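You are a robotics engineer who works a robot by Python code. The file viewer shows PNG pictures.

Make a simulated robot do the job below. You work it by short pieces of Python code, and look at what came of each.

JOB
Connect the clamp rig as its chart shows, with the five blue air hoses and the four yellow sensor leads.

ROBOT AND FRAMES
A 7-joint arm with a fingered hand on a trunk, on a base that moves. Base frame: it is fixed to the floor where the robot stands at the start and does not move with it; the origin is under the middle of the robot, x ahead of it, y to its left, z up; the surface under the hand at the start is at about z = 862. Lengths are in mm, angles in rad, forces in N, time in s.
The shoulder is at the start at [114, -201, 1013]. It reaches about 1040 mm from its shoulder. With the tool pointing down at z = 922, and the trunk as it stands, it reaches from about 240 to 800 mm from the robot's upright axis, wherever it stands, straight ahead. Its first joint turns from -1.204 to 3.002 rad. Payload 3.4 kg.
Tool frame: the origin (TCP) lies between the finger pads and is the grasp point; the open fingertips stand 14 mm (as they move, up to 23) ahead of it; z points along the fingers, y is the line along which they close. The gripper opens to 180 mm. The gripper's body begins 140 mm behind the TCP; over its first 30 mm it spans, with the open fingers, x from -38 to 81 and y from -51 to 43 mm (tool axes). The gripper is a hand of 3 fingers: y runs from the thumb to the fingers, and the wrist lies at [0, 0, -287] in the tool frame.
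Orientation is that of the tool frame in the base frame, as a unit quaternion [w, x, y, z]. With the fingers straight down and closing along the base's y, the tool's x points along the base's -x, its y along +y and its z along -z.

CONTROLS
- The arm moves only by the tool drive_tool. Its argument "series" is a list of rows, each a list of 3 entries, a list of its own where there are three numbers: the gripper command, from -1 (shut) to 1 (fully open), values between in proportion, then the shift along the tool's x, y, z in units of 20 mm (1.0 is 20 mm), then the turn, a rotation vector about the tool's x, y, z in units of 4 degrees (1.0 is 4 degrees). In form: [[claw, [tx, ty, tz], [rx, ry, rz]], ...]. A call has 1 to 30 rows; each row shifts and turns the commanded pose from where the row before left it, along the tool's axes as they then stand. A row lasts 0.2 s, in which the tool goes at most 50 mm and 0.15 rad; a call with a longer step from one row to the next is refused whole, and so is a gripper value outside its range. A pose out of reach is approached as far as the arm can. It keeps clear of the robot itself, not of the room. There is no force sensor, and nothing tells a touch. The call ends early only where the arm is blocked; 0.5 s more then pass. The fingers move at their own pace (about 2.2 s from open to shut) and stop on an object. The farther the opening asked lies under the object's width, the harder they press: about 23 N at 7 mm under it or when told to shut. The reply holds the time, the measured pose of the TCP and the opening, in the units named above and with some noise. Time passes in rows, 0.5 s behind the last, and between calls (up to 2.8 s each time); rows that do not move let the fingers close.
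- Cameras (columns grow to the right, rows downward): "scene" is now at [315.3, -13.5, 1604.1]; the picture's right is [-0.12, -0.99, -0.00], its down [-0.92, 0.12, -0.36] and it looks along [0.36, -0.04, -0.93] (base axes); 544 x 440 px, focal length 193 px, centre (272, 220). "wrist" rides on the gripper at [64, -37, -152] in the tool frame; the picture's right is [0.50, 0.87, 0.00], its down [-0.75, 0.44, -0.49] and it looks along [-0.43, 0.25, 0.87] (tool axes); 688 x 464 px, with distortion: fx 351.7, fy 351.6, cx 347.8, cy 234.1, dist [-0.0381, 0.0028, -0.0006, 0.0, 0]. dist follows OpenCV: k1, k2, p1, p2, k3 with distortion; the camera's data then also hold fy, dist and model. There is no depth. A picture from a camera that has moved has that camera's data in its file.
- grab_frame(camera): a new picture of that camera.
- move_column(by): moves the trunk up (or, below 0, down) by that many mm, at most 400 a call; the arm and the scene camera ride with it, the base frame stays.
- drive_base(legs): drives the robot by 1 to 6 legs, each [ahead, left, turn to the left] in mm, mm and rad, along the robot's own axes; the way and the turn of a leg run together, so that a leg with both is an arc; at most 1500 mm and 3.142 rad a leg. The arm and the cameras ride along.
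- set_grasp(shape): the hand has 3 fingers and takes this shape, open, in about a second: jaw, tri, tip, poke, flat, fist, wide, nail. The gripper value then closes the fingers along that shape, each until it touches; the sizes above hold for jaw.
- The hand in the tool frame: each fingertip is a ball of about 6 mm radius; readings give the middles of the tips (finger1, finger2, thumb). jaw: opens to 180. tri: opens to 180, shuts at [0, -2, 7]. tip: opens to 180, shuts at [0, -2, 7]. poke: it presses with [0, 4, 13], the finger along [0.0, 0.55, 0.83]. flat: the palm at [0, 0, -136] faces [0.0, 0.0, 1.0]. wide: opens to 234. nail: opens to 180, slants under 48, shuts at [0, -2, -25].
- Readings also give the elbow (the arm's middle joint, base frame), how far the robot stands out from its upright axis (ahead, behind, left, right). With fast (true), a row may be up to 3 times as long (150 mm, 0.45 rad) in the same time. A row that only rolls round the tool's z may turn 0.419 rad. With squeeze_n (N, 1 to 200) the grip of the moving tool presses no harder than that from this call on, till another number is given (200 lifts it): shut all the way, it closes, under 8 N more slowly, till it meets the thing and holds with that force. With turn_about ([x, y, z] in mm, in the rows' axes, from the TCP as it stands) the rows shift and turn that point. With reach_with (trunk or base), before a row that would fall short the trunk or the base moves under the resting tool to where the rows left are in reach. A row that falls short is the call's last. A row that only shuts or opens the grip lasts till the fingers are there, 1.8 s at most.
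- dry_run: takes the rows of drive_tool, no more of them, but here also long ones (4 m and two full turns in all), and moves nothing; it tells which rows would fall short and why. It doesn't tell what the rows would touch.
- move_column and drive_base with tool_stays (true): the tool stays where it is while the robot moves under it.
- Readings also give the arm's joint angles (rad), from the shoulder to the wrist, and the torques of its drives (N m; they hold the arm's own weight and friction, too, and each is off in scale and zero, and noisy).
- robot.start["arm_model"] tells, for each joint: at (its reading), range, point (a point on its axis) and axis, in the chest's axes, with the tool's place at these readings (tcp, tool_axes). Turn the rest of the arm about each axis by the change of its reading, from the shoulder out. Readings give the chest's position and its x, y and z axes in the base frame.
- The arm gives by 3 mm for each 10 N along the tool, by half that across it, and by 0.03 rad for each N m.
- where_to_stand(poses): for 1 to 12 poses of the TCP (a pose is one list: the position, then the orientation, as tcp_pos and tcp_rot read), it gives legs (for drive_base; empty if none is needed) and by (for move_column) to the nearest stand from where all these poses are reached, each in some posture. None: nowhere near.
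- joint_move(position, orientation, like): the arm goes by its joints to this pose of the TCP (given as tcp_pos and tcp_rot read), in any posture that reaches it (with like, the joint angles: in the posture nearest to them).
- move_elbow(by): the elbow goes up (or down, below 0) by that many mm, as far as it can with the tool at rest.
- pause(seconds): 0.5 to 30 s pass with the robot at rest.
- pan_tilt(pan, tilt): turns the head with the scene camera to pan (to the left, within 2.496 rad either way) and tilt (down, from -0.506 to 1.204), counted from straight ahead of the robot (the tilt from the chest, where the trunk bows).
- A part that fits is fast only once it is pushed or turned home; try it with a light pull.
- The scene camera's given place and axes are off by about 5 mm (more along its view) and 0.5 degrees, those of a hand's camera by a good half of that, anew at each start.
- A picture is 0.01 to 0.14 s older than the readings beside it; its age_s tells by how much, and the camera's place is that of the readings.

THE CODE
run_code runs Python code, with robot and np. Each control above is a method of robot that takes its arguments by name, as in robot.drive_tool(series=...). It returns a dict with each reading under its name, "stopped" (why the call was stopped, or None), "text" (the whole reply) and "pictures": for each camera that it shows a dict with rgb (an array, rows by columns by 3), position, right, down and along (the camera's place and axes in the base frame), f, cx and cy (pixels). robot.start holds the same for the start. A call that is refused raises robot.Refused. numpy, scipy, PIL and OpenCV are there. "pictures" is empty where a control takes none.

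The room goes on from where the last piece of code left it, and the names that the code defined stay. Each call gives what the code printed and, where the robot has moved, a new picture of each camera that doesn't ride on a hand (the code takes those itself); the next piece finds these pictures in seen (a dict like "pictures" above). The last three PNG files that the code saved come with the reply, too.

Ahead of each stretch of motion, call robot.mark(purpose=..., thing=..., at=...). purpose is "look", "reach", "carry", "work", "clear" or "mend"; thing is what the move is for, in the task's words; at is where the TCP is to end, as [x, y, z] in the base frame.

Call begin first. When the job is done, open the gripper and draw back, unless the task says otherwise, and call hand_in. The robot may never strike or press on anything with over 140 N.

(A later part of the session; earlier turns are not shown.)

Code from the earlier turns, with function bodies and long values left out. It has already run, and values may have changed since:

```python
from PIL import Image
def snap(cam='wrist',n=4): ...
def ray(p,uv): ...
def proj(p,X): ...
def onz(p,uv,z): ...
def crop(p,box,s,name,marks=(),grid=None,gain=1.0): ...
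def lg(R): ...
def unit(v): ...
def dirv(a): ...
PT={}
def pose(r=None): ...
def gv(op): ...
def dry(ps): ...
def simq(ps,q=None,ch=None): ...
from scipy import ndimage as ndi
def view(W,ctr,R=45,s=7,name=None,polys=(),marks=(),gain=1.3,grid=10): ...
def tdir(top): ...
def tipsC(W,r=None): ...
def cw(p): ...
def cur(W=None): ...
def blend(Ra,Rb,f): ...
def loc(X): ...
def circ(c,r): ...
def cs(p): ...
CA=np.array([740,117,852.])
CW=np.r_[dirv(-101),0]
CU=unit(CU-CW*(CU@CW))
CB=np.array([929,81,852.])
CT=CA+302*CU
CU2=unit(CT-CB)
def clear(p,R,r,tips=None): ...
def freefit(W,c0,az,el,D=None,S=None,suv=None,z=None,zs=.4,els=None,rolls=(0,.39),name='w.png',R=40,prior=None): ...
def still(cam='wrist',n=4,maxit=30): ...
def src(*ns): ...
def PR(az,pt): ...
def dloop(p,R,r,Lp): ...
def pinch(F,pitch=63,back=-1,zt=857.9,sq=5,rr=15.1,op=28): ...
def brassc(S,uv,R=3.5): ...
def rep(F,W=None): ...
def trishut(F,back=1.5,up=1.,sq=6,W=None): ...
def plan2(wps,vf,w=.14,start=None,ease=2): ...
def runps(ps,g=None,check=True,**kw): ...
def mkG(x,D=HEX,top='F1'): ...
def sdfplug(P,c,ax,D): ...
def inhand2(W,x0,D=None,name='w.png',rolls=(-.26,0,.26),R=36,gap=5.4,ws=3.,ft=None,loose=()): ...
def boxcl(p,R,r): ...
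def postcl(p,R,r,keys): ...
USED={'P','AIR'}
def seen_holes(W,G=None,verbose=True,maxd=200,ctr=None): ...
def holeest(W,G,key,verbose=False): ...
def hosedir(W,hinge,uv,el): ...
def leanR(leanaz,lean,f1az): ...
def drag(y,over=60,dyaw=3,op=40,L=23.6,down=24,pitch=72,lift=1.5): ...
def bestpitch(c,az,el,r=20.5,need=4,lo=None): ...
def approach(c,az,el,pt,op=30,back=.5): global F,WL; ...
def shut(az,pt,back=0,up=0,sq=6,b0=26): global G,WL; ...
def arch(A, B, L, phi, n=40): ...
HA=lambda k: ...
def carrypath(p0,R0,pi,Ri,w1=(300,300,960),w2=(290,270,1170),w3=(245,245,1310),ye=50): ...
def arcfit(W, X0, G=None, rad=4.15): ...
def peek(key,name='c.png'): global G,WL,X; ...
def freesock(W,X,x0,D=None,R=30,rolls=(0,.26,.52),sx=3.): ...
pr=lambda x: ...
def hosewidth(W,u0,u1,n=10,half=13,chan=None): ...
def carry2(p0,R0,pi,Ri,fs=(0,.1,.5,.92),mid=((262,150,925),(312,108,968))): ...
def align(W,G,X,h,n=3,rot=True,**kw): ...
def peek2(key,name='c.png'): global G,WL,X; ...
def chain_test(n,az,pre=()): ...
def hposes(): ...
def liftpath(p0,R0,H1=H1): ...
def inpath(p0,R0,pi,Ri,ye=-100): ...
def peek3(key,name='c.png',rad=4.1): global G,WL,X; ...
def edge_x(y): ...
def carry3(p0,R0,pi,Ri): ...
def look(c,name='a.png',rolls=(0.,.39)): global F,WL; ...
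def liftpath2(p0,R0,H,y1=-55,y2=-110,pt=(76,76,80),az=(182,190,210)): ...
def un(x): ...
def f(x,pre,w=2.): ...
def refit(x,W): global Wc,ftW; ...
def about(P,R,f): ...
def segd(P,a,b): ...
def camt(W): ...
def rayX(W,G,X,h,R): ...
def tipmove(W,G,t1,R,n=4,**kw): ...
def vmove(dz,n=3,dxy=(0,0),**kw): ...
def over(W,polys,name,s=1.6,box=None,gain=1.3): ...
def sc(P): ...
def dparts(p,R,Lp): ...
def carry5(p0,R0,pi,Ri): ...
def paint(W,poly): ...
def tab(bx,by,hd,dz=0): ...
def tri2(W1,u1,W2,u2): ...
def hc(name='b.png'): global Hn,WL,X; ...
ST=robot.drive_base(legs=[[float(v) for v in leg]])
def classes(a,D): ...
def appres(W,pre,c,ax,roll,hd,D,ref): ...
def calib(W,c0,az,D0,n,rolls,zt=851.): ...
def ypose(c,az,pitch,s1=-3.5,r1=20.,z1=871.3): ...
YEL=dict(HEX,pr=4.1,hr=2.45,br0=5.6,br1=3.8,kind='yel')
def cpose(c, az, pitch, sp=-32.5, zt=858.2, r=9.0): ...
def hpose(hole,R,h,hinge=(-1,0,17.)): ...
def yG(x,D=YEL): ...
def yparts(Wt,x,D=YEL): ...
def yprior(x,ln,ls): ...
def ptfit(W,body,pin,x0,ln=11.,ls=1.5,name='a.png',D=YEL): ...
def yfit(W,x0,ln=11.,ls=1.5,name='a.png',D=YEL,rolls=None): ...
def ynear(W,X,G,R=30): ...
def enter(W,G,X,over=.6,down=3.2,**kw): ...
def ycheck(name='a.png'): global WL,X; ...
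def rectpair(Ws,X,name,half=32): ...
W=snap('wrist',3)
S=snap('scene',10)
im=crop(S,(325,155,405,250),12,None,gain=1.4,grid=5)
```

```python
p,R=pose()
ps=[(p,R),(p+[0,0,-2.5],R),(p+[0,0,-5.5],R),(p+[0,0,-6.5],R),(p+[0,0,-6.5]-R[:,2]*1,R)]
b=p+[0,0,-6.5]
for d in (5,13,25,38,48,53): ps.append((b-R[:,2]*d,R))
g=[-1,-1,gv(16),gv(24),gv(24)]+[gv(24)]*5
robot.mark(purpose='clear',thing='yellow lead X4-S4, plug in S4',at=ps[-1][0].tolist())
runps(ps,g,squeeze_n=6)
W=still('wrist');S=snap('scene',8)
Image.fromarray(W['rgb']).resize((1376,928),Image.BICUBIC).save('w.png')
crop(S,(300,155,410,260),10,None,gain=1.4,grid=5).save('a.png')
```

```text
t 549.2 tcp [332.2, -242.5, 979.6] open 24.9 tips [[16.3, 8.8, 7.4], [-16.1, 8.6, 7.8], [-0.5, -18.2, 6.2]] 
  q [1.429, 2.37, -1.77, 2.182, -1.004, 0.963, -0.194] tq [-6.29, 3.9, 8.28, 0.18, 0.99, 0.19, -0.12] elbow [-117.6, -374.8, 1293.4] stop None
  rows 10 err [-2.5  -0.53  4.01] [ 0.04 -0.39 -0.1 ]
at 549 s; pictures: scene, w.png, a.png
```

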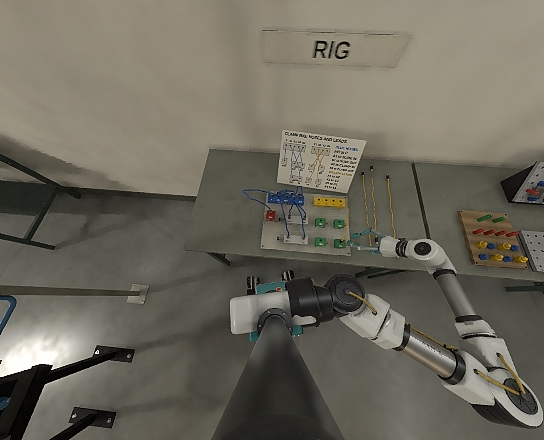

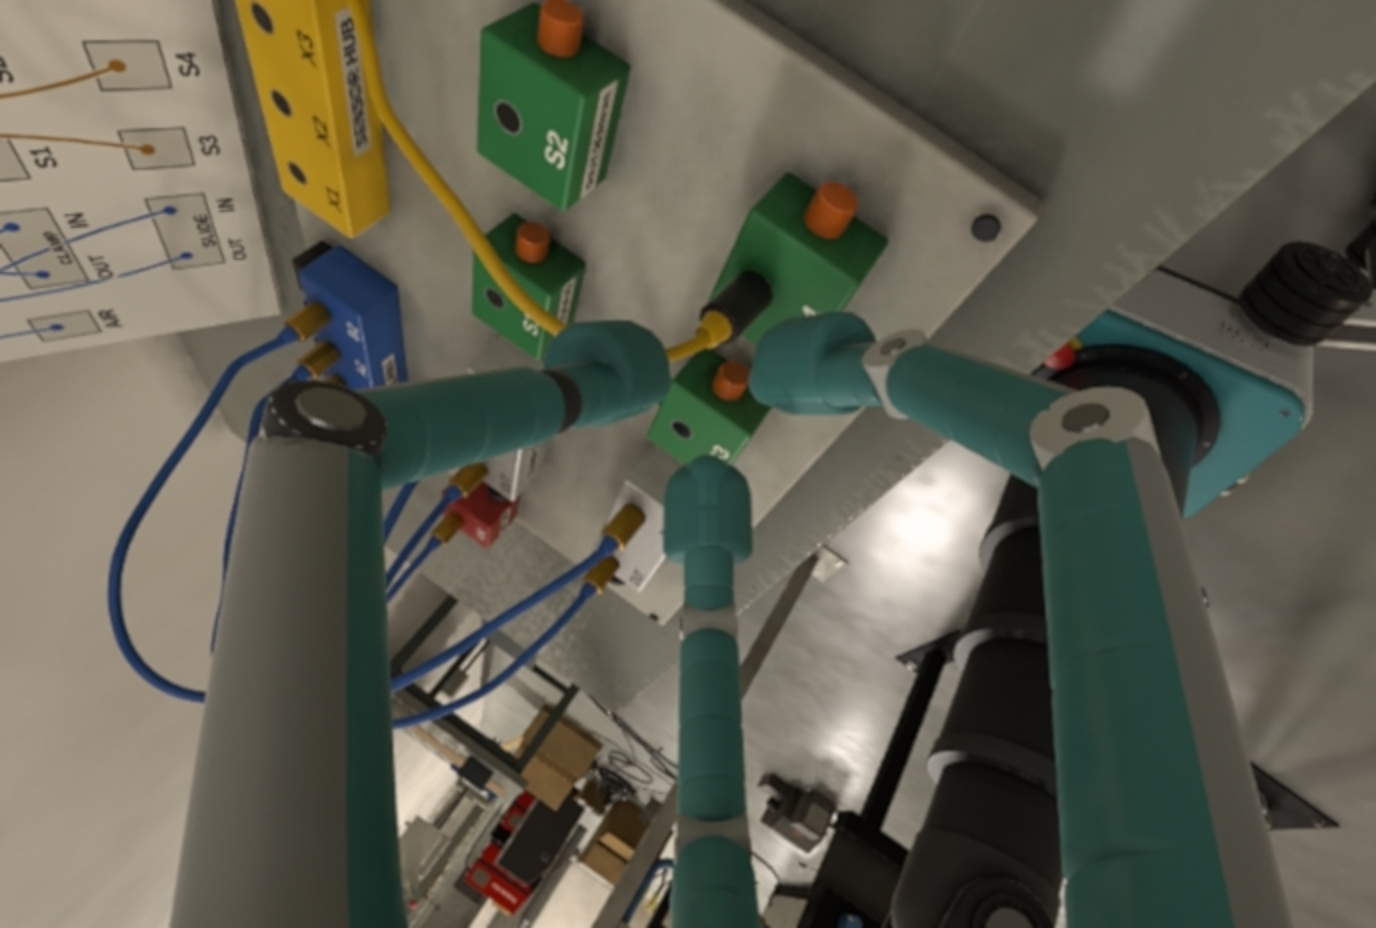

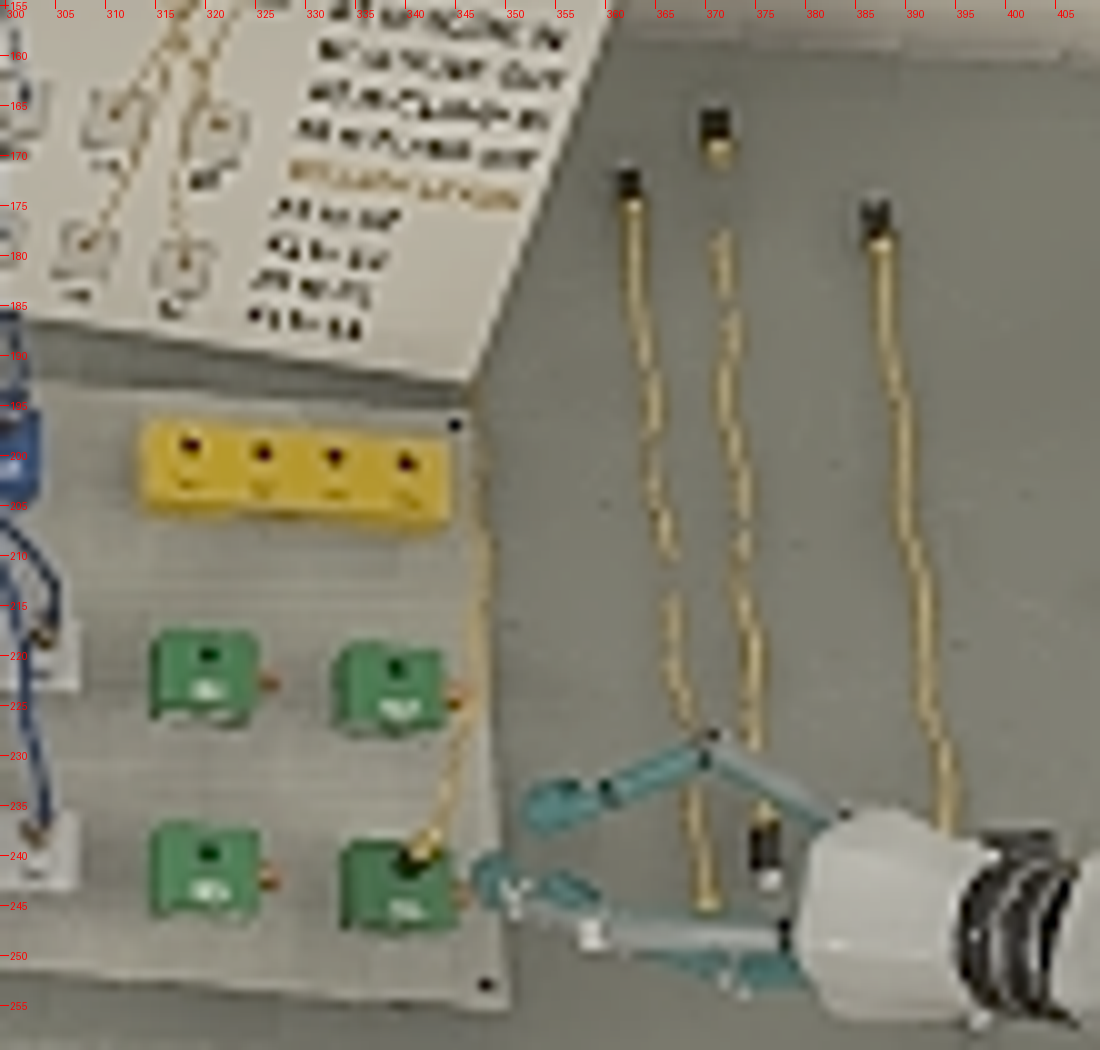

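```python
p,R=pose()
Rv=PR(8,43)
wps=[(np.array([350,-300,1005.]),blend(R,Rv,.12)),(np.array([500,-375,985.]),blend(R,Rv,.6)),(np.array([600,-372,935.]),Rv),(np.array([645,-355,905.]),Rv)]
ps=plan2(wps,lambda p,f:45 if f<.8 else 25,w=.14)
print(len(ps),np.degrees(np.linalg.norm(lg(R.T@Rv))))
Q=simq(ps)
LA=np.array([[356,-208,926],[385,-222,955],[440,-240,962],[520,-260,930],[600,-280,885],[664,-290,858],[740,-320,858.]])
for (a,Ra),(q,e,el) in list(zip(ps,Q))[::2]:
    print(a.round(0),q.round(2),round(e,1),el.round(0),clear(a,Ra,17),dloop(a,Ra,17,LA))
print(dry(ps))
print([ (j['range']) for j in robot.start['arm_model']['joints']] if 'joints' in robot.start['arm_model'] else robot.start['arm_model'])
```

```text
24 149.87015562389257
[ 332. -242.  980.] [ 1.42  2.36 -1.77  2.16 -0.99  0.96 -0.21] 0.0 [-118. -378. 1293.] {} 37.0
[ 341. -264.  988.] [ 1.41  2.33 -1.71  2.12 -1.    1.   -0.31] 0.0 [-109. -383. 1297.] {} 49.0
[ 365. -296.  996.] [ 1.41  2.27 -1.64  2.05 -1.06  1.05 -0.49] 0.0 [ -88. -395. 1294.] {} 65.0
[ 393. -319.  998.] [ 1.42  2.2  -1.59  1.99 -1.14  1.06 -0.67] 0.0 [ -66. -406. 1290.] {} 76.0
[ 424. -337.  995.] [ 1.43  2.14 -1.57  1.95 -1.22  1.03 -0.85] 0.0 [ -43. -416. 1286.] {} 83.0
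[ 455. -352.  990.] [ 1.43  2.08 -1.56  1.92 -1.3   0.98 -1.04] 0.0 [ -23. -423. 1282.] {} 89.0
[ 486. -363.  983.] [ 1.43  2.04 -1.57  1.9  -1.37  0.9  -1.24] 0.0 [  -6. -428. 1279.] {} 93.0
[ 514. -370.  975.] [ 1.42  2.   -1.6   1.88 -1.43  0.8  -1.46] 0.0 [   9. -432. 1276.] {} 91.0
[ 541. -373.  964.] [ 1.41  1.96 -1.64  1.85 -1.46  0.67 -1.69] 0.0 [  23. -435. 1274.] {} 83.0
[ 568. -372.  950.] [ 1.39  1.91 -1.69  1.82 -1.47  0.53 -1.94] 0.0 [  41. -438. 1271.] {} 72.0
[ 606. -367.  930.] [ 1.37  1.82 -1.76  1.74 -1.42  0.37 -2.23] 0.0 [  75. -441. 1263.] {} 58.0
[ 639. -357.  909.] [ 1.33  1.72 -1.77  1.67 -1.39  0.28 -2.33] 0.0 [ 112. -441. 1256.] {} 43.0
every row is in reach
fingertips at the last pose, as now bent (base frame): [[664.0, -352.0, 915.0], [647.0, -370.0, 894.0], [643.0, -339.0, 895.0]]
{'at': [0.26686, 2.56581, 0.64542, 1.69943, -0.49899, 1.74306, 2.18899], 'range': [[-1.15192, 2.96706], [-0.40143, 2.56563], [-2.56563, 2.56563], [0.03491, 2.51327], [-2.86234, 2.86234], [-2.00713, 2.00713], [-3.00197, 3.00197]], 'point': [[16.1, -122.1, 0.2], [16.0, -197.0, 0.5], [-10.0, -259.5, 94.0], [-48.6, -389.1, 329.2], [27.3, -339.3, 404.8], [161.6, -147.3, 493.2], [179.4, -147.7, 441.2]], 'axis': [[-0.0013, -1.0, 0.0037], [-0.9636, 0.0002, -0.2673], [-0.2249, -0.5413, 0.8102], [-0.6951, 0.6719, 0.2559], [0.7061, 0.5709, 0.419], [-0.5455, 0.8158, -0.1922], [0.3238, -0.0064, -0.9461]], 'slides': [False, False, False, False, False, False, False], 'tcp': [254.6, -149.1, 221.5], 'tool_axes': [[-0.9461, 0.0015, -0.3238], [0.0035, 1.0, -0.0056], [0.3238, -0.0064, -0.9461]]}
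at 549 s; pictures: scene
```

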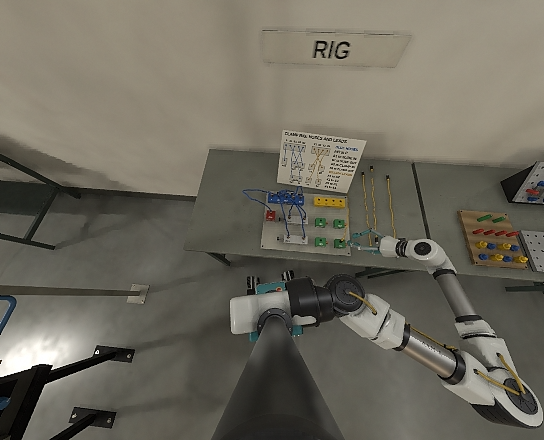

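```python
THING='yellow lead X4-S4, free plug'
robot.mark(purpose='reach',thing=THING,at=[710,-325,858])
runps(ps,gv(15),squeeze_n=12)
W=still('wrist');S=snap('scene',8)
Image.fromarray(W['rgb']).resize((1376,928),Image.BICUBIC).save('w.png')
crop(S,(300,155,410,260),10,None,gain=1.4,grid=5).save('a.png')
```

```text
t 554.9 tcp [645.5, -354.8, 906.3] open 14.1 tips [[12.4, 6.4, 6.6], [-12.0, 7.6, 7.8], [0.7, -14.0, 7.7]] 
  q [1.531, 1.723, -1.936, 1.676, -1.492, 0.318, -2.239] tq [6.82, 2.24, 9.9, 0.0, 0.68, -0.28, -0.05] elbow [110.2, -437.3, 1249.3] stop None
  rows 23 err [0.5 0.2 1.3] [ 0.31 -0.25 -0.46]
at 555 s; pictures: scene, w.png, a.png
```

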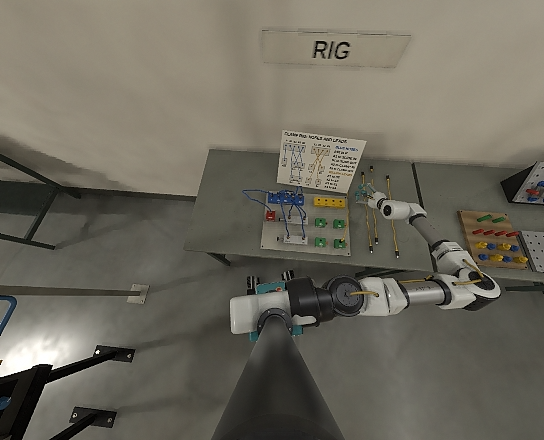

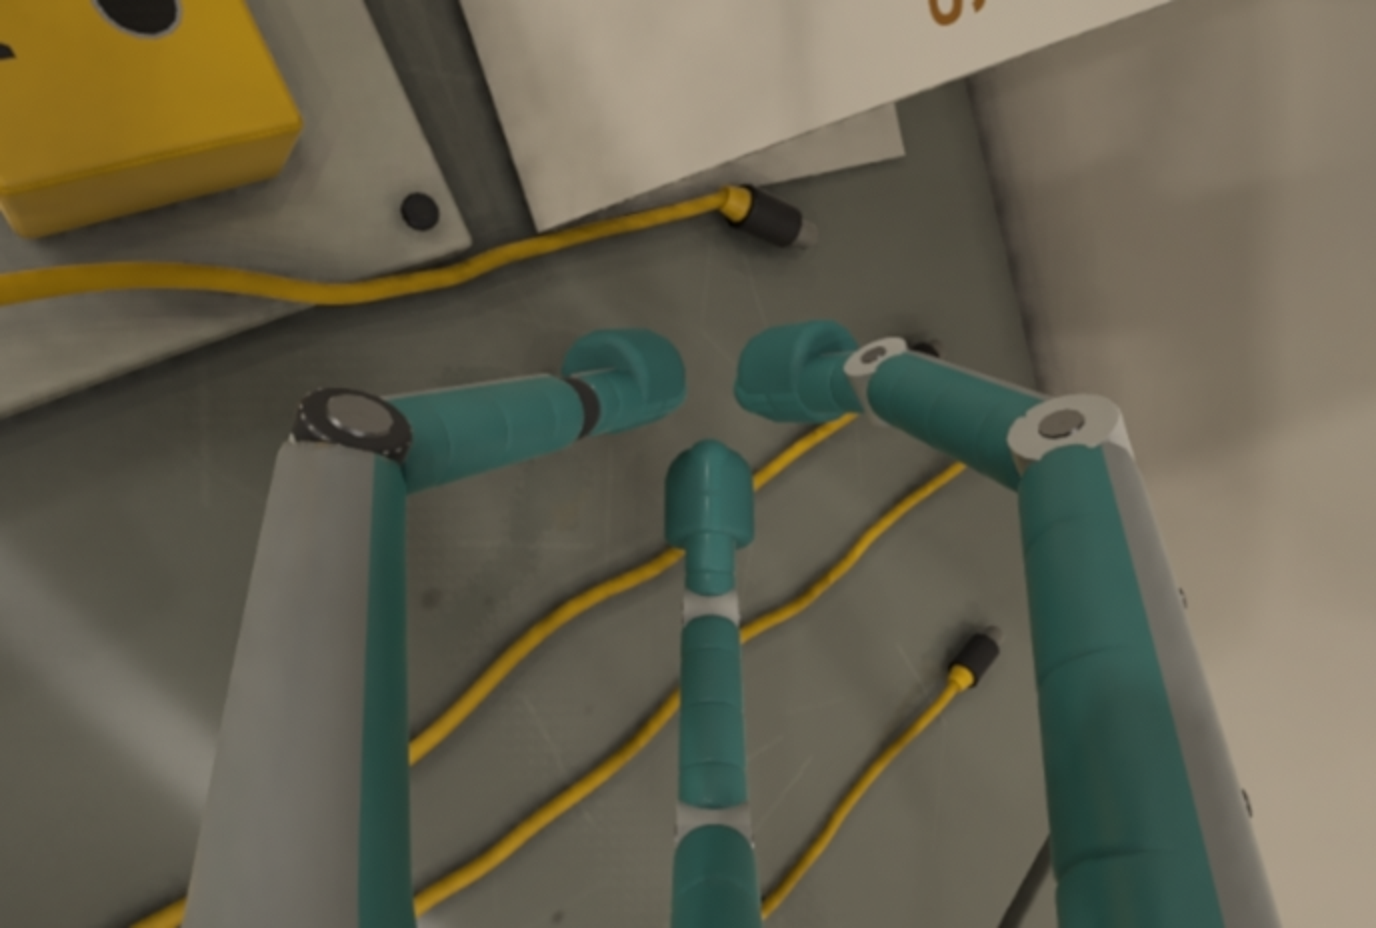

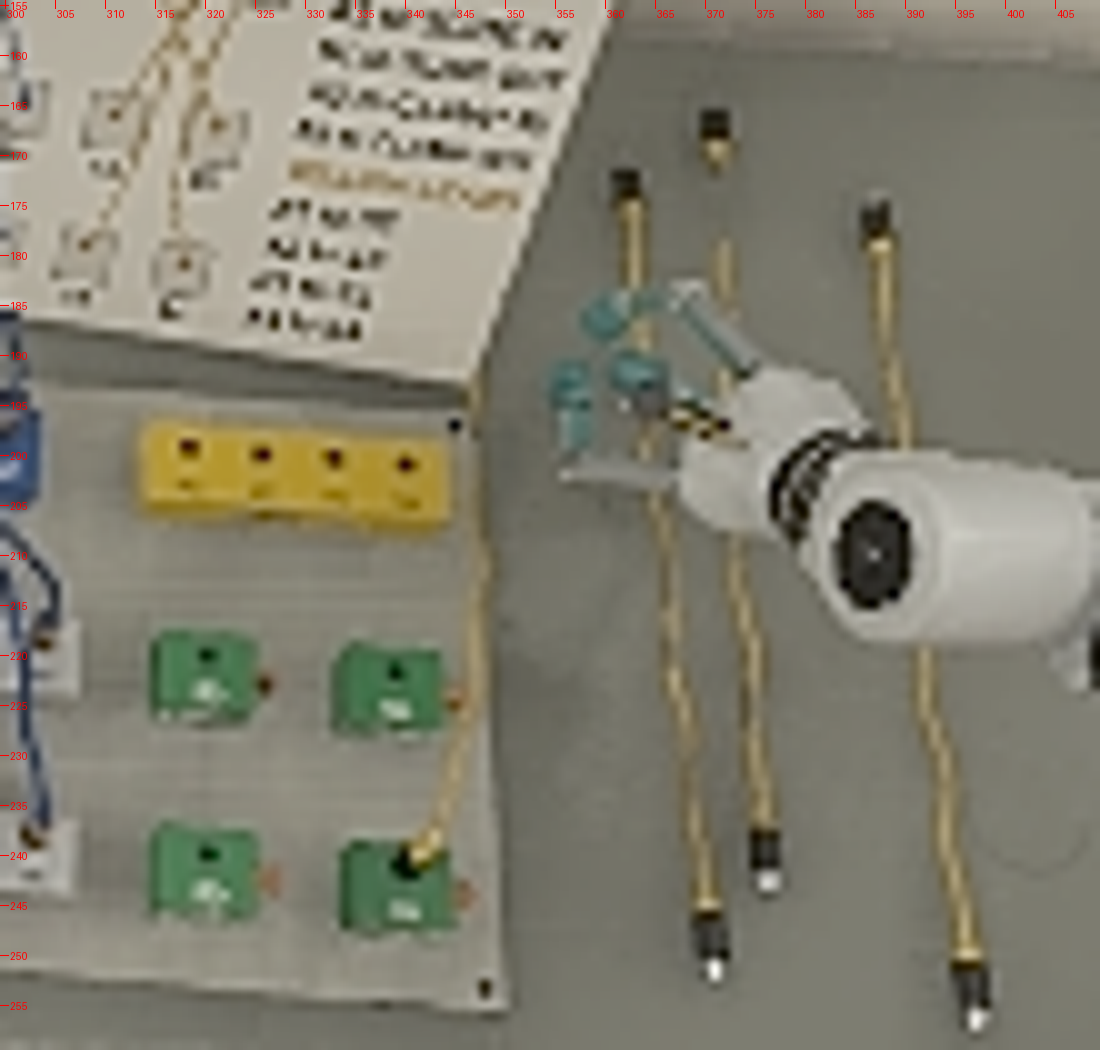

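```python
W=snap('wrist',5);Wc=cw(W)
for nm,uv,z in [('corner',(538,232),852),('rear corner',(905,155),852),('plate corner',(471,243),862),('screw',(420,211),863),('hinge',(722,200),858),('body',(770,216),858),('c1',(650,218),855),('c2',(560,240),855),('c3',(470,270),855),('c4',(330,294),862),('c5',(130,274),880),('B hinge?',(900,380),858),('D body',(975,657),858)]:
    print(nm,onz(Wc,np.array(uv)/2,z).round(1))
c=onz(Wc,(385,108),858.2)
F=freefit(W,c,-45,0,D=YEL,z=858.2,els=1.5)
im=crop(W,(250,50,470,170),6,None,gain=1.5,grid=10);im.save('a.png')
```

```text
corner [ 661.8 -296.5  852. ]
rear corner [ 850.7 -333.2  852. ]
plate corner [ 636.5 -292.1  862. ]
screw [ 628.2 -280.8  863. ]
hinge [ 728.2 -312.6  858. ]
body [ 747.2 -325.2  858. ]
c1 [ 698.9 -307.2  855. ]
c2 [ 665.2 -301.1  855. ]
c3 [ 635.9 -297.7  855. ]
c4 [ 599.3 -289.2  862. ]
c5 [ 566.3 -273.6  880. ]
B hinge? [ 784.8 -412.3  858. ]
D body [ 768.  -557.6  858. ]
  fit [743.59, -324.12, 858.25, -39.7, -0.47, 0.05, 0.8, 0.6] 0.0471
  fit [743.49, -324.2, 858.25, -40.21, -0.64, 0.17, 0.8, 0.61] 0.0477
at 555 s; pictures: w.png, a.png
```

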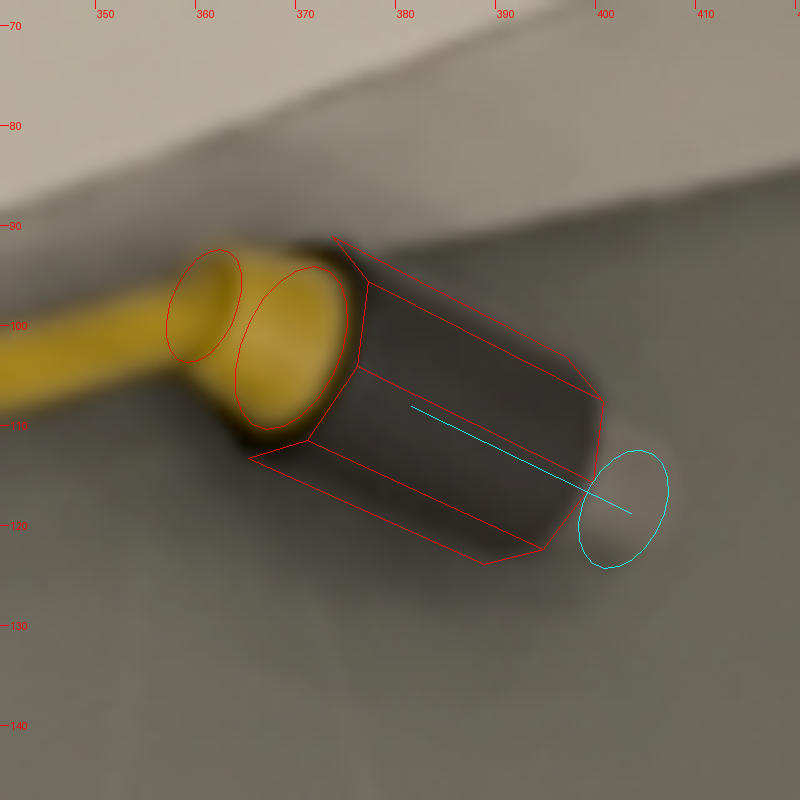

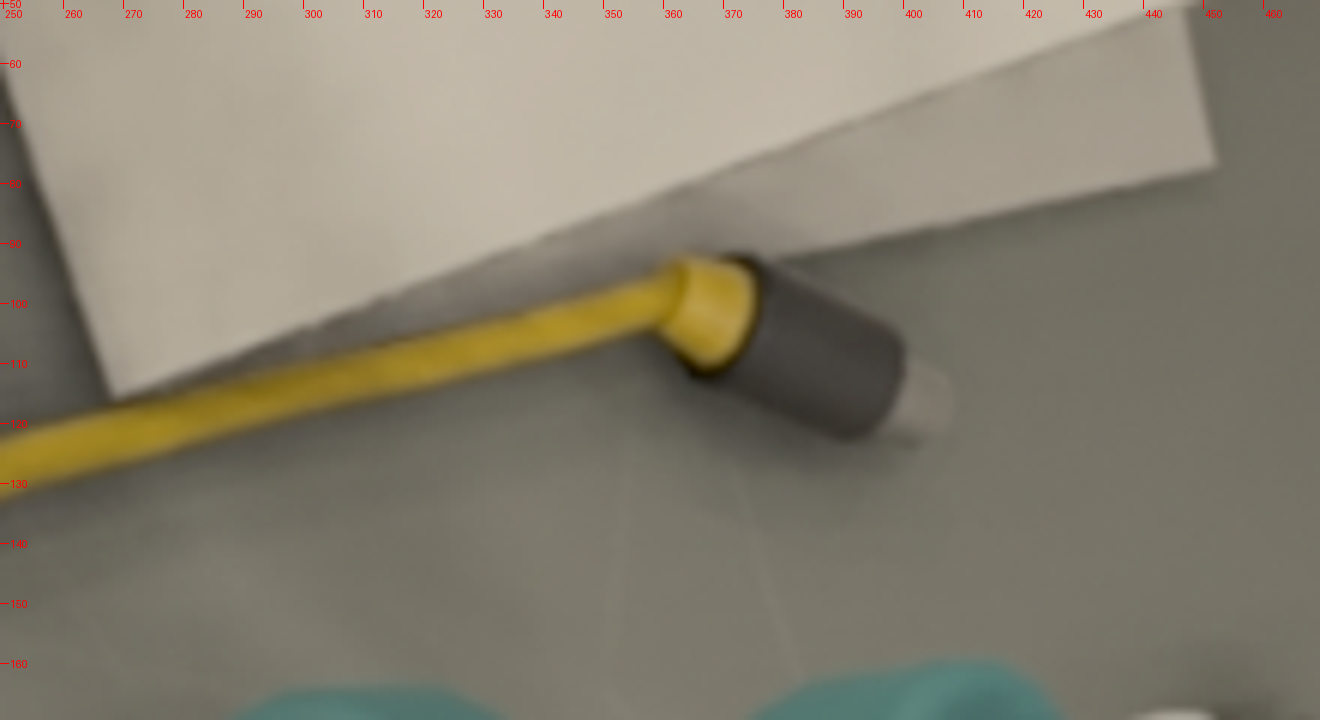

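```python
S=snap('scene',16);Sc=cs(S);print(Sc['position'])
im=S['rgb'].astype(float);yel=ndi.gaussian_filter((im[...,0]+im[...,1])/2-im[...,2],.4)
sc=[]
for v in range(194,238):
    u0=np.interp(v,[194,210,225,237],[346.5,347.5,346,343]);us=np.arange(int(u0)-2,int(u0)+4);w=yel[v,us];w=np.clip(w-np.median(yel[v,349:354])-3,0,None)
    if v in range(197,209): w[us<345]=0
    if v in range(222,228): continue
    if w.sum()>0: sc.append((np.sum(us*w)/w.sum(),v))
sc=np.array(sc);cf=np.polyfit(sc[:,1],sc[:,0],4);print(np.c_[sc,np.polyval(cf,sc[:,1])].round(1)[::3])
im=W['rgb'].astype(float);ye=(im[...,0]+im[...,1])/2-im[...,2]
for u in range(4,360,16):
    v0=np.interp(u,[0,65,165,235,280,360],[144,137,147,135,120,100]);vs=np.arange(int(v0)-9,int(v0)+10);w=np.clip(ye[vs,u]-50,0,None);v=np.sum(vs*w)/w.sum()
    o,d=ray(Wc,(u,v));zs=np.arange(845,960,.5);P=o+d*((zs-o[2])/d[2])[:,None];uv=proj(Sc,P);e=uv[:,0]-np.polyval(cf,np.clip(uv[:,1],190,238));i=np.abs(e).argmin()
    wd=np.sum(np.clip((ye[vs,u]-np.min(ye[vs,u]))/(np.ptp(ye[vs,u])),0,1)>.5)
    print(u,round(v,1),P[i].round(1),uv[i].round(1),wd,'z by width',(o+d*(4.9*351.7/wd/(d@Wc['along']))).round(0))
for nm,uv,z in [('Xcorner top far',(300,125),892.6),('Xcorner top near',(0,193),892.6),('plate edge',(0,418),851),('plate edge',(230,325),851)]:
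    print(nm,onz(Wc,np.array(uv)/2,z).round(1))
print({k:loc(PT[k]).round(1) for k in PT if k.startswith('sc')})
```

```text
[  96.33  131.56 1864.1 ]
[[347.  194.  347.3]
 [347.  197.  346.4]
 [345.8 200.  346.1]
 [346.  203.  346.1]
 [346.1 206.  346.4]
 [347.2 209.  346.7]
 [347.5 212.  347. ]
 [347.  215.  347.2]
 [346.8 218.  347.1]
 [346.9 221.  346.9]
 [345.2 230.  345.2]
 [344.7 233.  344.4]
 [343.7 236.  343.7]]
4 143.4 [ 550.3 -270.   886. ] [346.6 207.8] 15 z by width [ 550. -267.  873.]
20 141.1 [ 554.2 -270.8  885. ] [346.5 207.2] 14 z by width [ 555. -267.  865.]
36 139.2 [ 558.4 -271.5  883. ] [346.5 206.7] 14 z by width [ 559. -269.  869.]
52 137.9 [ 562.7 -272.6  881. ] [346.4 206.1] 13 z by width [ 564. -269.  860.]
68 137.2 [ 567.2 -273.8  878.5] [346.4 205.6] 13 z by width [ 569. -271.  865.]
84 137.5 [ 572.  -275.3  875. ] [346.3 205.1] 12 z by width [ 575. -272.  855.]
100 138.4 [ 577.  -277.1  871.5] [346.3 204.5] 11 z by width [ 582. -273.  843.]
116 140.0 [ 582.6 -279.2  866.5] [346.2 204. ] 11 z by width [ 586. -277.  848.]
132 142.4 [ 588.6 -281.9  861. ] [346.2 203.5] 11 z by width [ 591. -281.  853.]
148 145.2 [ 595.5 -284.9  854. ] [346.1 203. ] 11 z by width [ 595. -285.  857.]
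164 146.7 [ 603.  -287.9  848. ] [346.1 202.3] 10 z by width [ 604. -288.  844.]
180 145.9 [ 610.9 -290.5  845. ] [346.2 201.3] 9 z by width [ 616. -290.  829.]
196 142.9 [ 619.  -292.5  845. ] [346.3 200.1] 9 z by width [ 623. -292.  834.]
212 140.0 [ 627.4 -294.6  845. ] [346.5 198.8] 9 z by width [ 629. -294.  840.]
228 136.9 [ 636.4 -296.8  845. ] [346.6 197.4] 9 z by width [ 636. -297.  846.]
244 129.9 [ 645.6 -297.2  848. ] [346.7 195.8] 9 z by width [ 644. -297.  851.]
260 124.4 [ 651.7 -298.4  856. ] [347.2 194.2] 8 z by width [ 664. -298.  834.]
276 121.0 [ 657.5 -300.6  863. ] [347.8 192.8] 7 z by width [ 689. -300.  812.]
292 116.7 [ 661.1 -302.3  873.5] [348.7 191.3] 8 z by width [ 679. -302.  847.]
308 112.6 [ 662.8 -303.9  885.5] [349.7 190. ] 8 z by width [ 687. -304.  853.]
324 108.9 [ 674.  -305.9  884.5] [349.7 188.4] 7 z by width [ 716. -307.  834.]
340 104.8 [ 685.9 -307.9  884. ] [349.7 186.7] 7 z by width [ 725. -310.  841.]
356 100.4 [ 698.4 -309.8  884. ] [349.7 184.8] 7 z by width [ 734. -312.  848.]
Xcorner top far [ 602.5 -263.1  892.6]
Xcorner top near [ 556.9 -259.1  892.6]
plate edge [ 535.7 -283.3  851. ]
plate edge [ 579.9 -285.5  851. ]
{'scFL': array([669.4, 164.2, 863.7]), 'scNL': array([342.2, 194.8, 863.7]), 'scNR': array([ 300. , -252.5,  863.7])}
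at 555 s; pictures: none, as the robot has not moved
```

```python
CA=np.array([661.8,-296.5,852])-CW*418;CB=np.array([850.7,-333.2,852])-CW*418;CT=CA+CU*305
def chartd(P):
    out=[]
    for A,U,Ln in((CA,CU,320),(CB,CU2,280),(CA+[0,0,1.],unit(CB-CA),192)):
        q=P[:,:3]-A;s=np.clip(q@CW,0,418);t=np.clip(q@U,0,Ln);out.append(np.linalg.norm(q-s[:,None]*CW-t[:,None]*U,axis=1)-P[:,3]-1.5)
    return np.min(out)
# check the chart's edge in the picture
edge=CA+CW*418+np.linspace(0,300,30)[:,None]*CU
pl=[np.array([636.5,-292.1,862])+np.linspace(0,100,20)[:,None]*np.r_[dirv(a),0] for a in (85.1,175.1)]
def tpose(T,R,r): return np.array(T,float)-R@(tdir('T')*r+[0,0,7.2]),R
over(Wc,[(edge,'red'),(pl[0],'cyan'),(pl[1],'cyan'),(CA+CW*np.linspace(330,418,20)[:,None],'red'),(circ([650.5,-287,851],7),'lime')],'w.png',s=2,box=(100,0,640,260))
for az,pt in[(-20,76),(-10,76),(-20,70),(-30,76),(-10,82)]:
    a,Ra=tpose([650.5,-287,857.8],PR(az,pt),18.5);q=simq([pose(),(a,Ra)])[-1]
    print(az,pt,a.round(0),clear(a,Ra,18.5),q[0].round(2),round(q[1],1),[(a+Ra@(tdir(f)*18.5+[0,0,7.2])).round(0).tolist() for f in('F1','F2')],dloop(a,Ra,18.5,LA))
```

```text
-20 76 [ 652. -305.  867.] {'table': 0.5, 'plate': 2.8, 'chart': 5.2} [ 1.49  1.31 -1.7   1.45 -1.73  1.14 -1.43] 0.0 [[670.0, -311.0, 865.0], [640.0, -317.0, 858.0]] -5.0
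-10 76 [ 655. -304.  867.] {'table': 0.5, 'plate': 1.8, 'X': 20.8, 'chart': -2.0} [ 1.49  1.32 -1.71  1.43 -1.67  1.11 -1.65] 0.0 [[674.0, -307.0, 865.0], [645.0, -319.0, 858.0]] -5.0
-20 70 [ 651. -304.  868.] {'table': 0.5, 'plate': 1.7, 'X': 20.0, 'chart': 4.8} [ 1.49  1.36 -1.71  1.56 -1.84  1.06 -1.33] 0.0 [[670.0, -311.0, 867.0], [640.0, -317.0, 858.0]] -5.0
-30 76 [ 649. -304.  867.] {'table': 0.5, 'plate': 3.9, 'chart': 6.0} [ 1.5   1.3  -1.71  1.46 -1.77  1.18 -1.22] 0.0 [[666.0, -314.0, 865.0], [634.0, -315.0, 858.0]] -5.0
-10 82 [ 656. -304.  866.] {'table': 0.5, 'plate': 2.8, 'chart': -2.9} [ 1.49  1.26 -1.71  1.31 -1.6   1.21 -1.73] 0.0 [[675.0, -308.0, 862.0], [645.0, -319.0, 858.0]] -5.0
at 555 s; pictures: w.png
```

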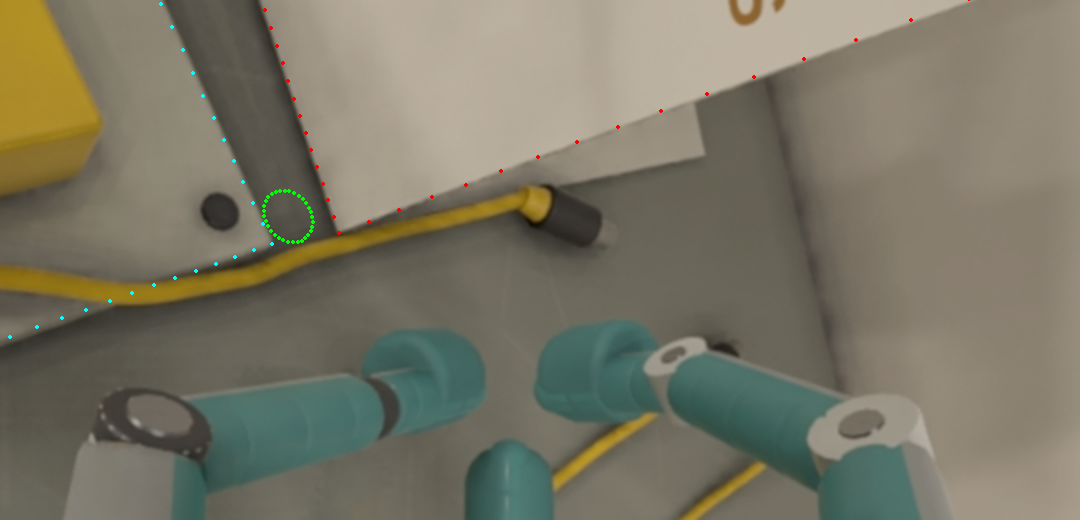

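```python
Rk=PR(-28,74);pk,_=tpose([651,-287,857.8],Rk,18.5)
p,R=pose()
wps=[(np.array([640,-335,905.]),blend(R,Rk,.6)),(pk+[-2,-6,30],Rk),(pk+[0,0,14],Rk)]
ps=plan2(wps,lambda p,f:25 if f<.7 else 10,w=.14)
for a,Ra in ps: print(a.round(0),clear(a,Ra,18.5))
robot.mark(purpose='reach',thing='yellow lead X4-S4, cable beside the chart',at=pk.tolist())
runps(ps,gv(24),squeeze_n=12)
W=still('wrist');Wc=cw(W);print(tipsC(W).round(1))
tT=tipsC(W)[2]
pl=[np.array([636.5,-292.1,862])+np.linspace(0,100,20)[:,None]*np.r_[dirv(a),0] for a in (85.1,175.1)]
over(Wc,[(edge,'red'),(pl[0],'cyan'),(pl[1],'cyan'),(CA+CW*np.linspace(330,418,20)[:,None],'red'),(circ([tT[0],tT[1],851],7),'lime')],'w.png',s=2)
```

```text
[ 646. -355.  906.] {}
[ 645. -353.  906.] {}
[ 644. -350.  906.] {}
[ 643. -344.  905.] {'chart': 39.4}
[ 642. -338.  905.] {'chart': 35.9}
[ 642. -332.  903.] {'chart': 32.1}
[ 643. -324.  902.] {'chart': 27.5}
[ 646. -314.  896.] {'plate': 20.6, 'chart': 20.5}
[ 648. -308.  889.] {'table': 22.4, 'plate': 15.2, 'chart': 14.0}
[ 649. -306.  884.] {'table': 17.3, 'plate': 11.6, 'chart': 10.4}
[ 650. -304.  881.] {'table': 14.5, 'plate': 10.0, 'chart': 8.9}
t 557.9 tcp [650.9, -304.3, 881.0] open 22.4 tips [[15.7, 9.2, 7.6], [-16.5, 8.9, 8.1], [0.3, -18.4, 7.3]] 
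  q [1.559, 1.332, -1.735, 1.529, -1.798, 1.182, -1.222] tq [15.41, 1.65, 9.88, -1.1, 0.67, 0.0, -0.17] elbow [259.1, -400.8, 1247.5] stop None
  rows 10 err [ 1.32  0.09 -0.27] [-0.21  0.1   0.28]
[[ 668.7 -313.3  877.3]
 [ 637.6 -314.9  869.1]
 [ 653.  -286.8  870.1]]
at 558 s; pictures: scene, w.png
```

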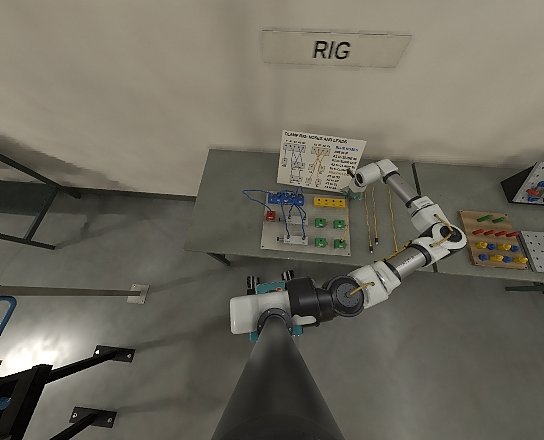

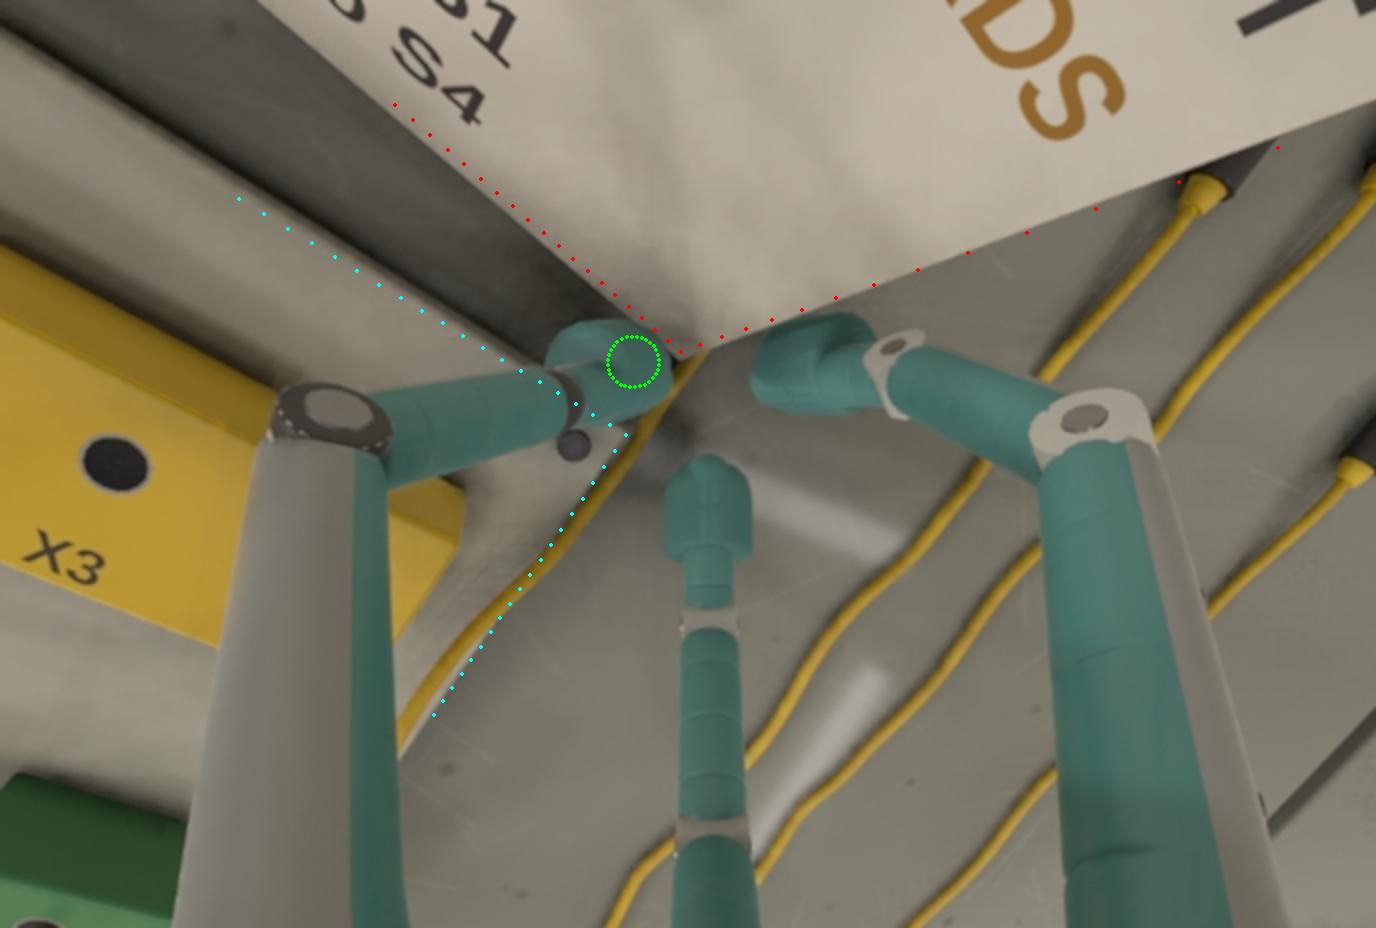

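```python
p,R=cur(W);Tt=np.array(ST['fingertips'][2]);T0=p+R@Tt
key_=[(T0,R),([650.5,-287.2,866],Rk),([649.7,-287.6,860.5],Rk),([649.5,-289,858.3],Rk),([649.5,-294,858.1],Rk),([649.5,-302,858.0],PR(-26,72)),([650.5,-312,858.0],PR(-23,68)),([653,-322,858.0],PR(-20,63)),([657,-330,858.0],PR(-17,58)),([661,-335,858.0],PR(-15,54)),([663,-337,858.0],PR(-14,52))]
ps=[(np.array(t)-R_@Tt,R_) for t,R_ in key_]
for a,Ra in ps: print(a.round(0),clear(a,Ra,18.5,ST['fingertips']))
robot.mark(purpose='work',thing='yellow lead X4-S4, draw its cable away from the chart',at=ps[-1][0].tolist())
runps(ps,gv(24),squeeze_n=12)
W=still('wrist');Wc=cw(W);print(tipsC(W).round(1))
over(Wc,[],'w.png',s=2)
```

```text
[ 651. -304.  880.] {'table': 12.3, 'plate': 10.8, 'chart': 7.8}
[ 649. -304.  875.] {'table': 7.7, 'plate': 6.8, 'chart': 8.7}
[ 648. -305.  870.] {'table': 2.2, 'plate': 3.8, 'chart': 7.7}
[ 648. -306.  868.] {'table': -0.0, 'plate': 2.8, 'chart': 6.7}
[ 648. -311.  868.] {'table': -0.2, 'plate': 3.1, 'chart': 5.7}
[ 648. -319.  868.] {'table': -0.3, 'plate': 3.3, 'chart': 6.6}
[ 649. -329.  868.] {'table': -0.4, 'plate': 5.2, 'X': 22.1, 'chart': 11.6}
[ 652. -339.  869.] {'table': -0.4, 'plate': 9.0, 'X': 20.1, 'chart': 16.6}
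[ 656. -346.  869.] {'table': -0.5, 'plate': 12.2, 'X': 19.9, 'chart': 19.8}
[ 660. -351.  869.] {'table': -0.5, 'plate': 13.6, 'X': 20.2, 'chart': 21.2}
[ 662. -353.  869.] {'table': -0.5, 'plate': 14.1, 'X': 20.2, 'chart': 21.7}
t 560.3 tcp [660.2, -351.6, 869.4] open 22.5 tips [[15.7, 9.2, 7.6], [-16.5, 8.9, 8.1], [0.3, -18.4, 7.3]] 
  q [1.403, 1.524, -1.726, 1.698, -2.149, 0.712, -1.232] tq [11.16, 4.83, 9.53, -0.03, 0.35, -0.2, -0.16] elbow [189.8, -423.9, 1252.4] stop None
  rows 10 err [-1.38  1.62  0.14] [0.19 0.15 0.09]
[[ 681.4 -357.5  875.4]
 [ 656.4 -367.6  857.8]
 [ 664.4 -336.5  859. ]]
at 561 s; pictures: scene, w.png
```

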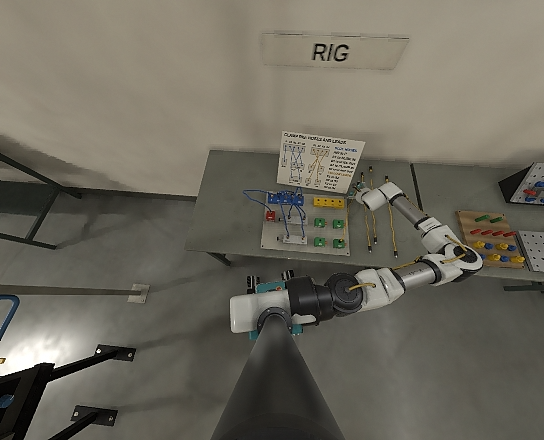

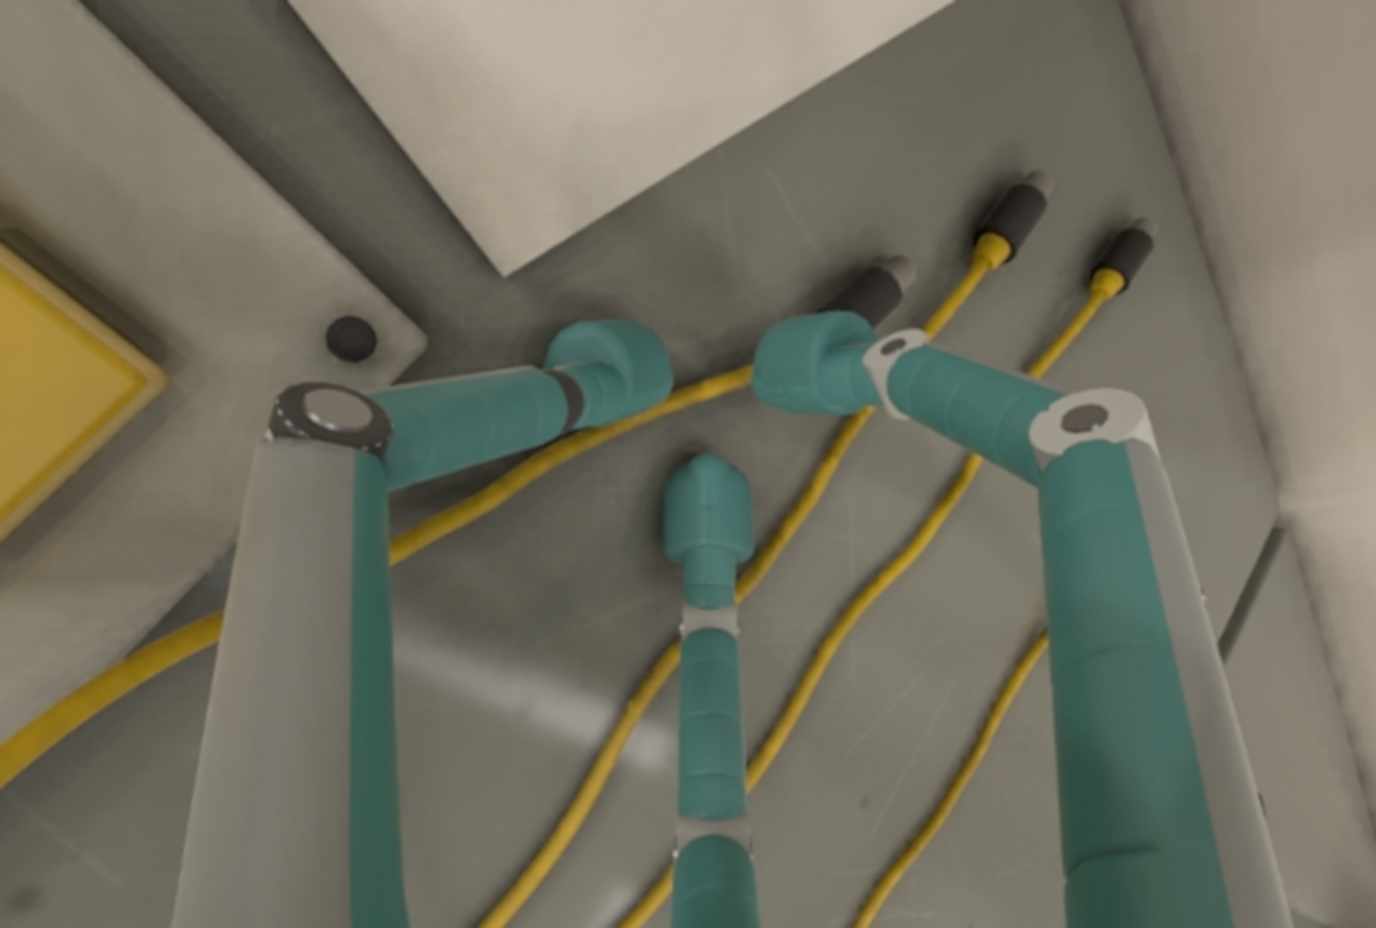

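```python
W=snap('wrist',5);Wc=cw(W);S=snap('scene',8)
for nm,uv,z in [('body',(868,297),858.2),('pin',(900,272),858.2),('c1',(750,376),855),('c2',(680,400),854.5),('c3',(560,450),854.5),('c4',(480,502),855),('c5',(395,552),858),('B body',(1015,215),858.2),('C body',(1128,255),858.2)]:
    print(nm,onz(Wc,np.array(uv)/2,z).round(1))
c=onz(Wc,(432,150),858.2)
F=freefit(W,c,-15,0,D=YEL,z=858.2,els=1.0)
crop(S,(340,160,400,215),12,None,gain=1.4,grid=5).save('a.png')
```

```text
body [ 731.1 -379.8  858.2]
pin [ 746.  -384.8  858.2]
c1 [ 686.9 -363.2  855. ]
c2 [ 668.1 -350.1  854.5]
c3 [ 638.2 -331.5  854.5]
c4 [ 617.5 -323.2  855. ]
c5 [ 598.8 -313.9  858. ]
B body [ 800.4 -413.1  858.2]
C body [ 845.  -477.1  858.2]
  fit [725.51, -377.47, 858.24, -17.11, 0.21, -0.03, 0.0, 0.0] 0.0237
  fit [725.5, -377.52, 858.24, -16.96, 0.2, 0.75, 0.0, 0.0] 0.0227
at 561 s; pictures: w.png, a.png
```

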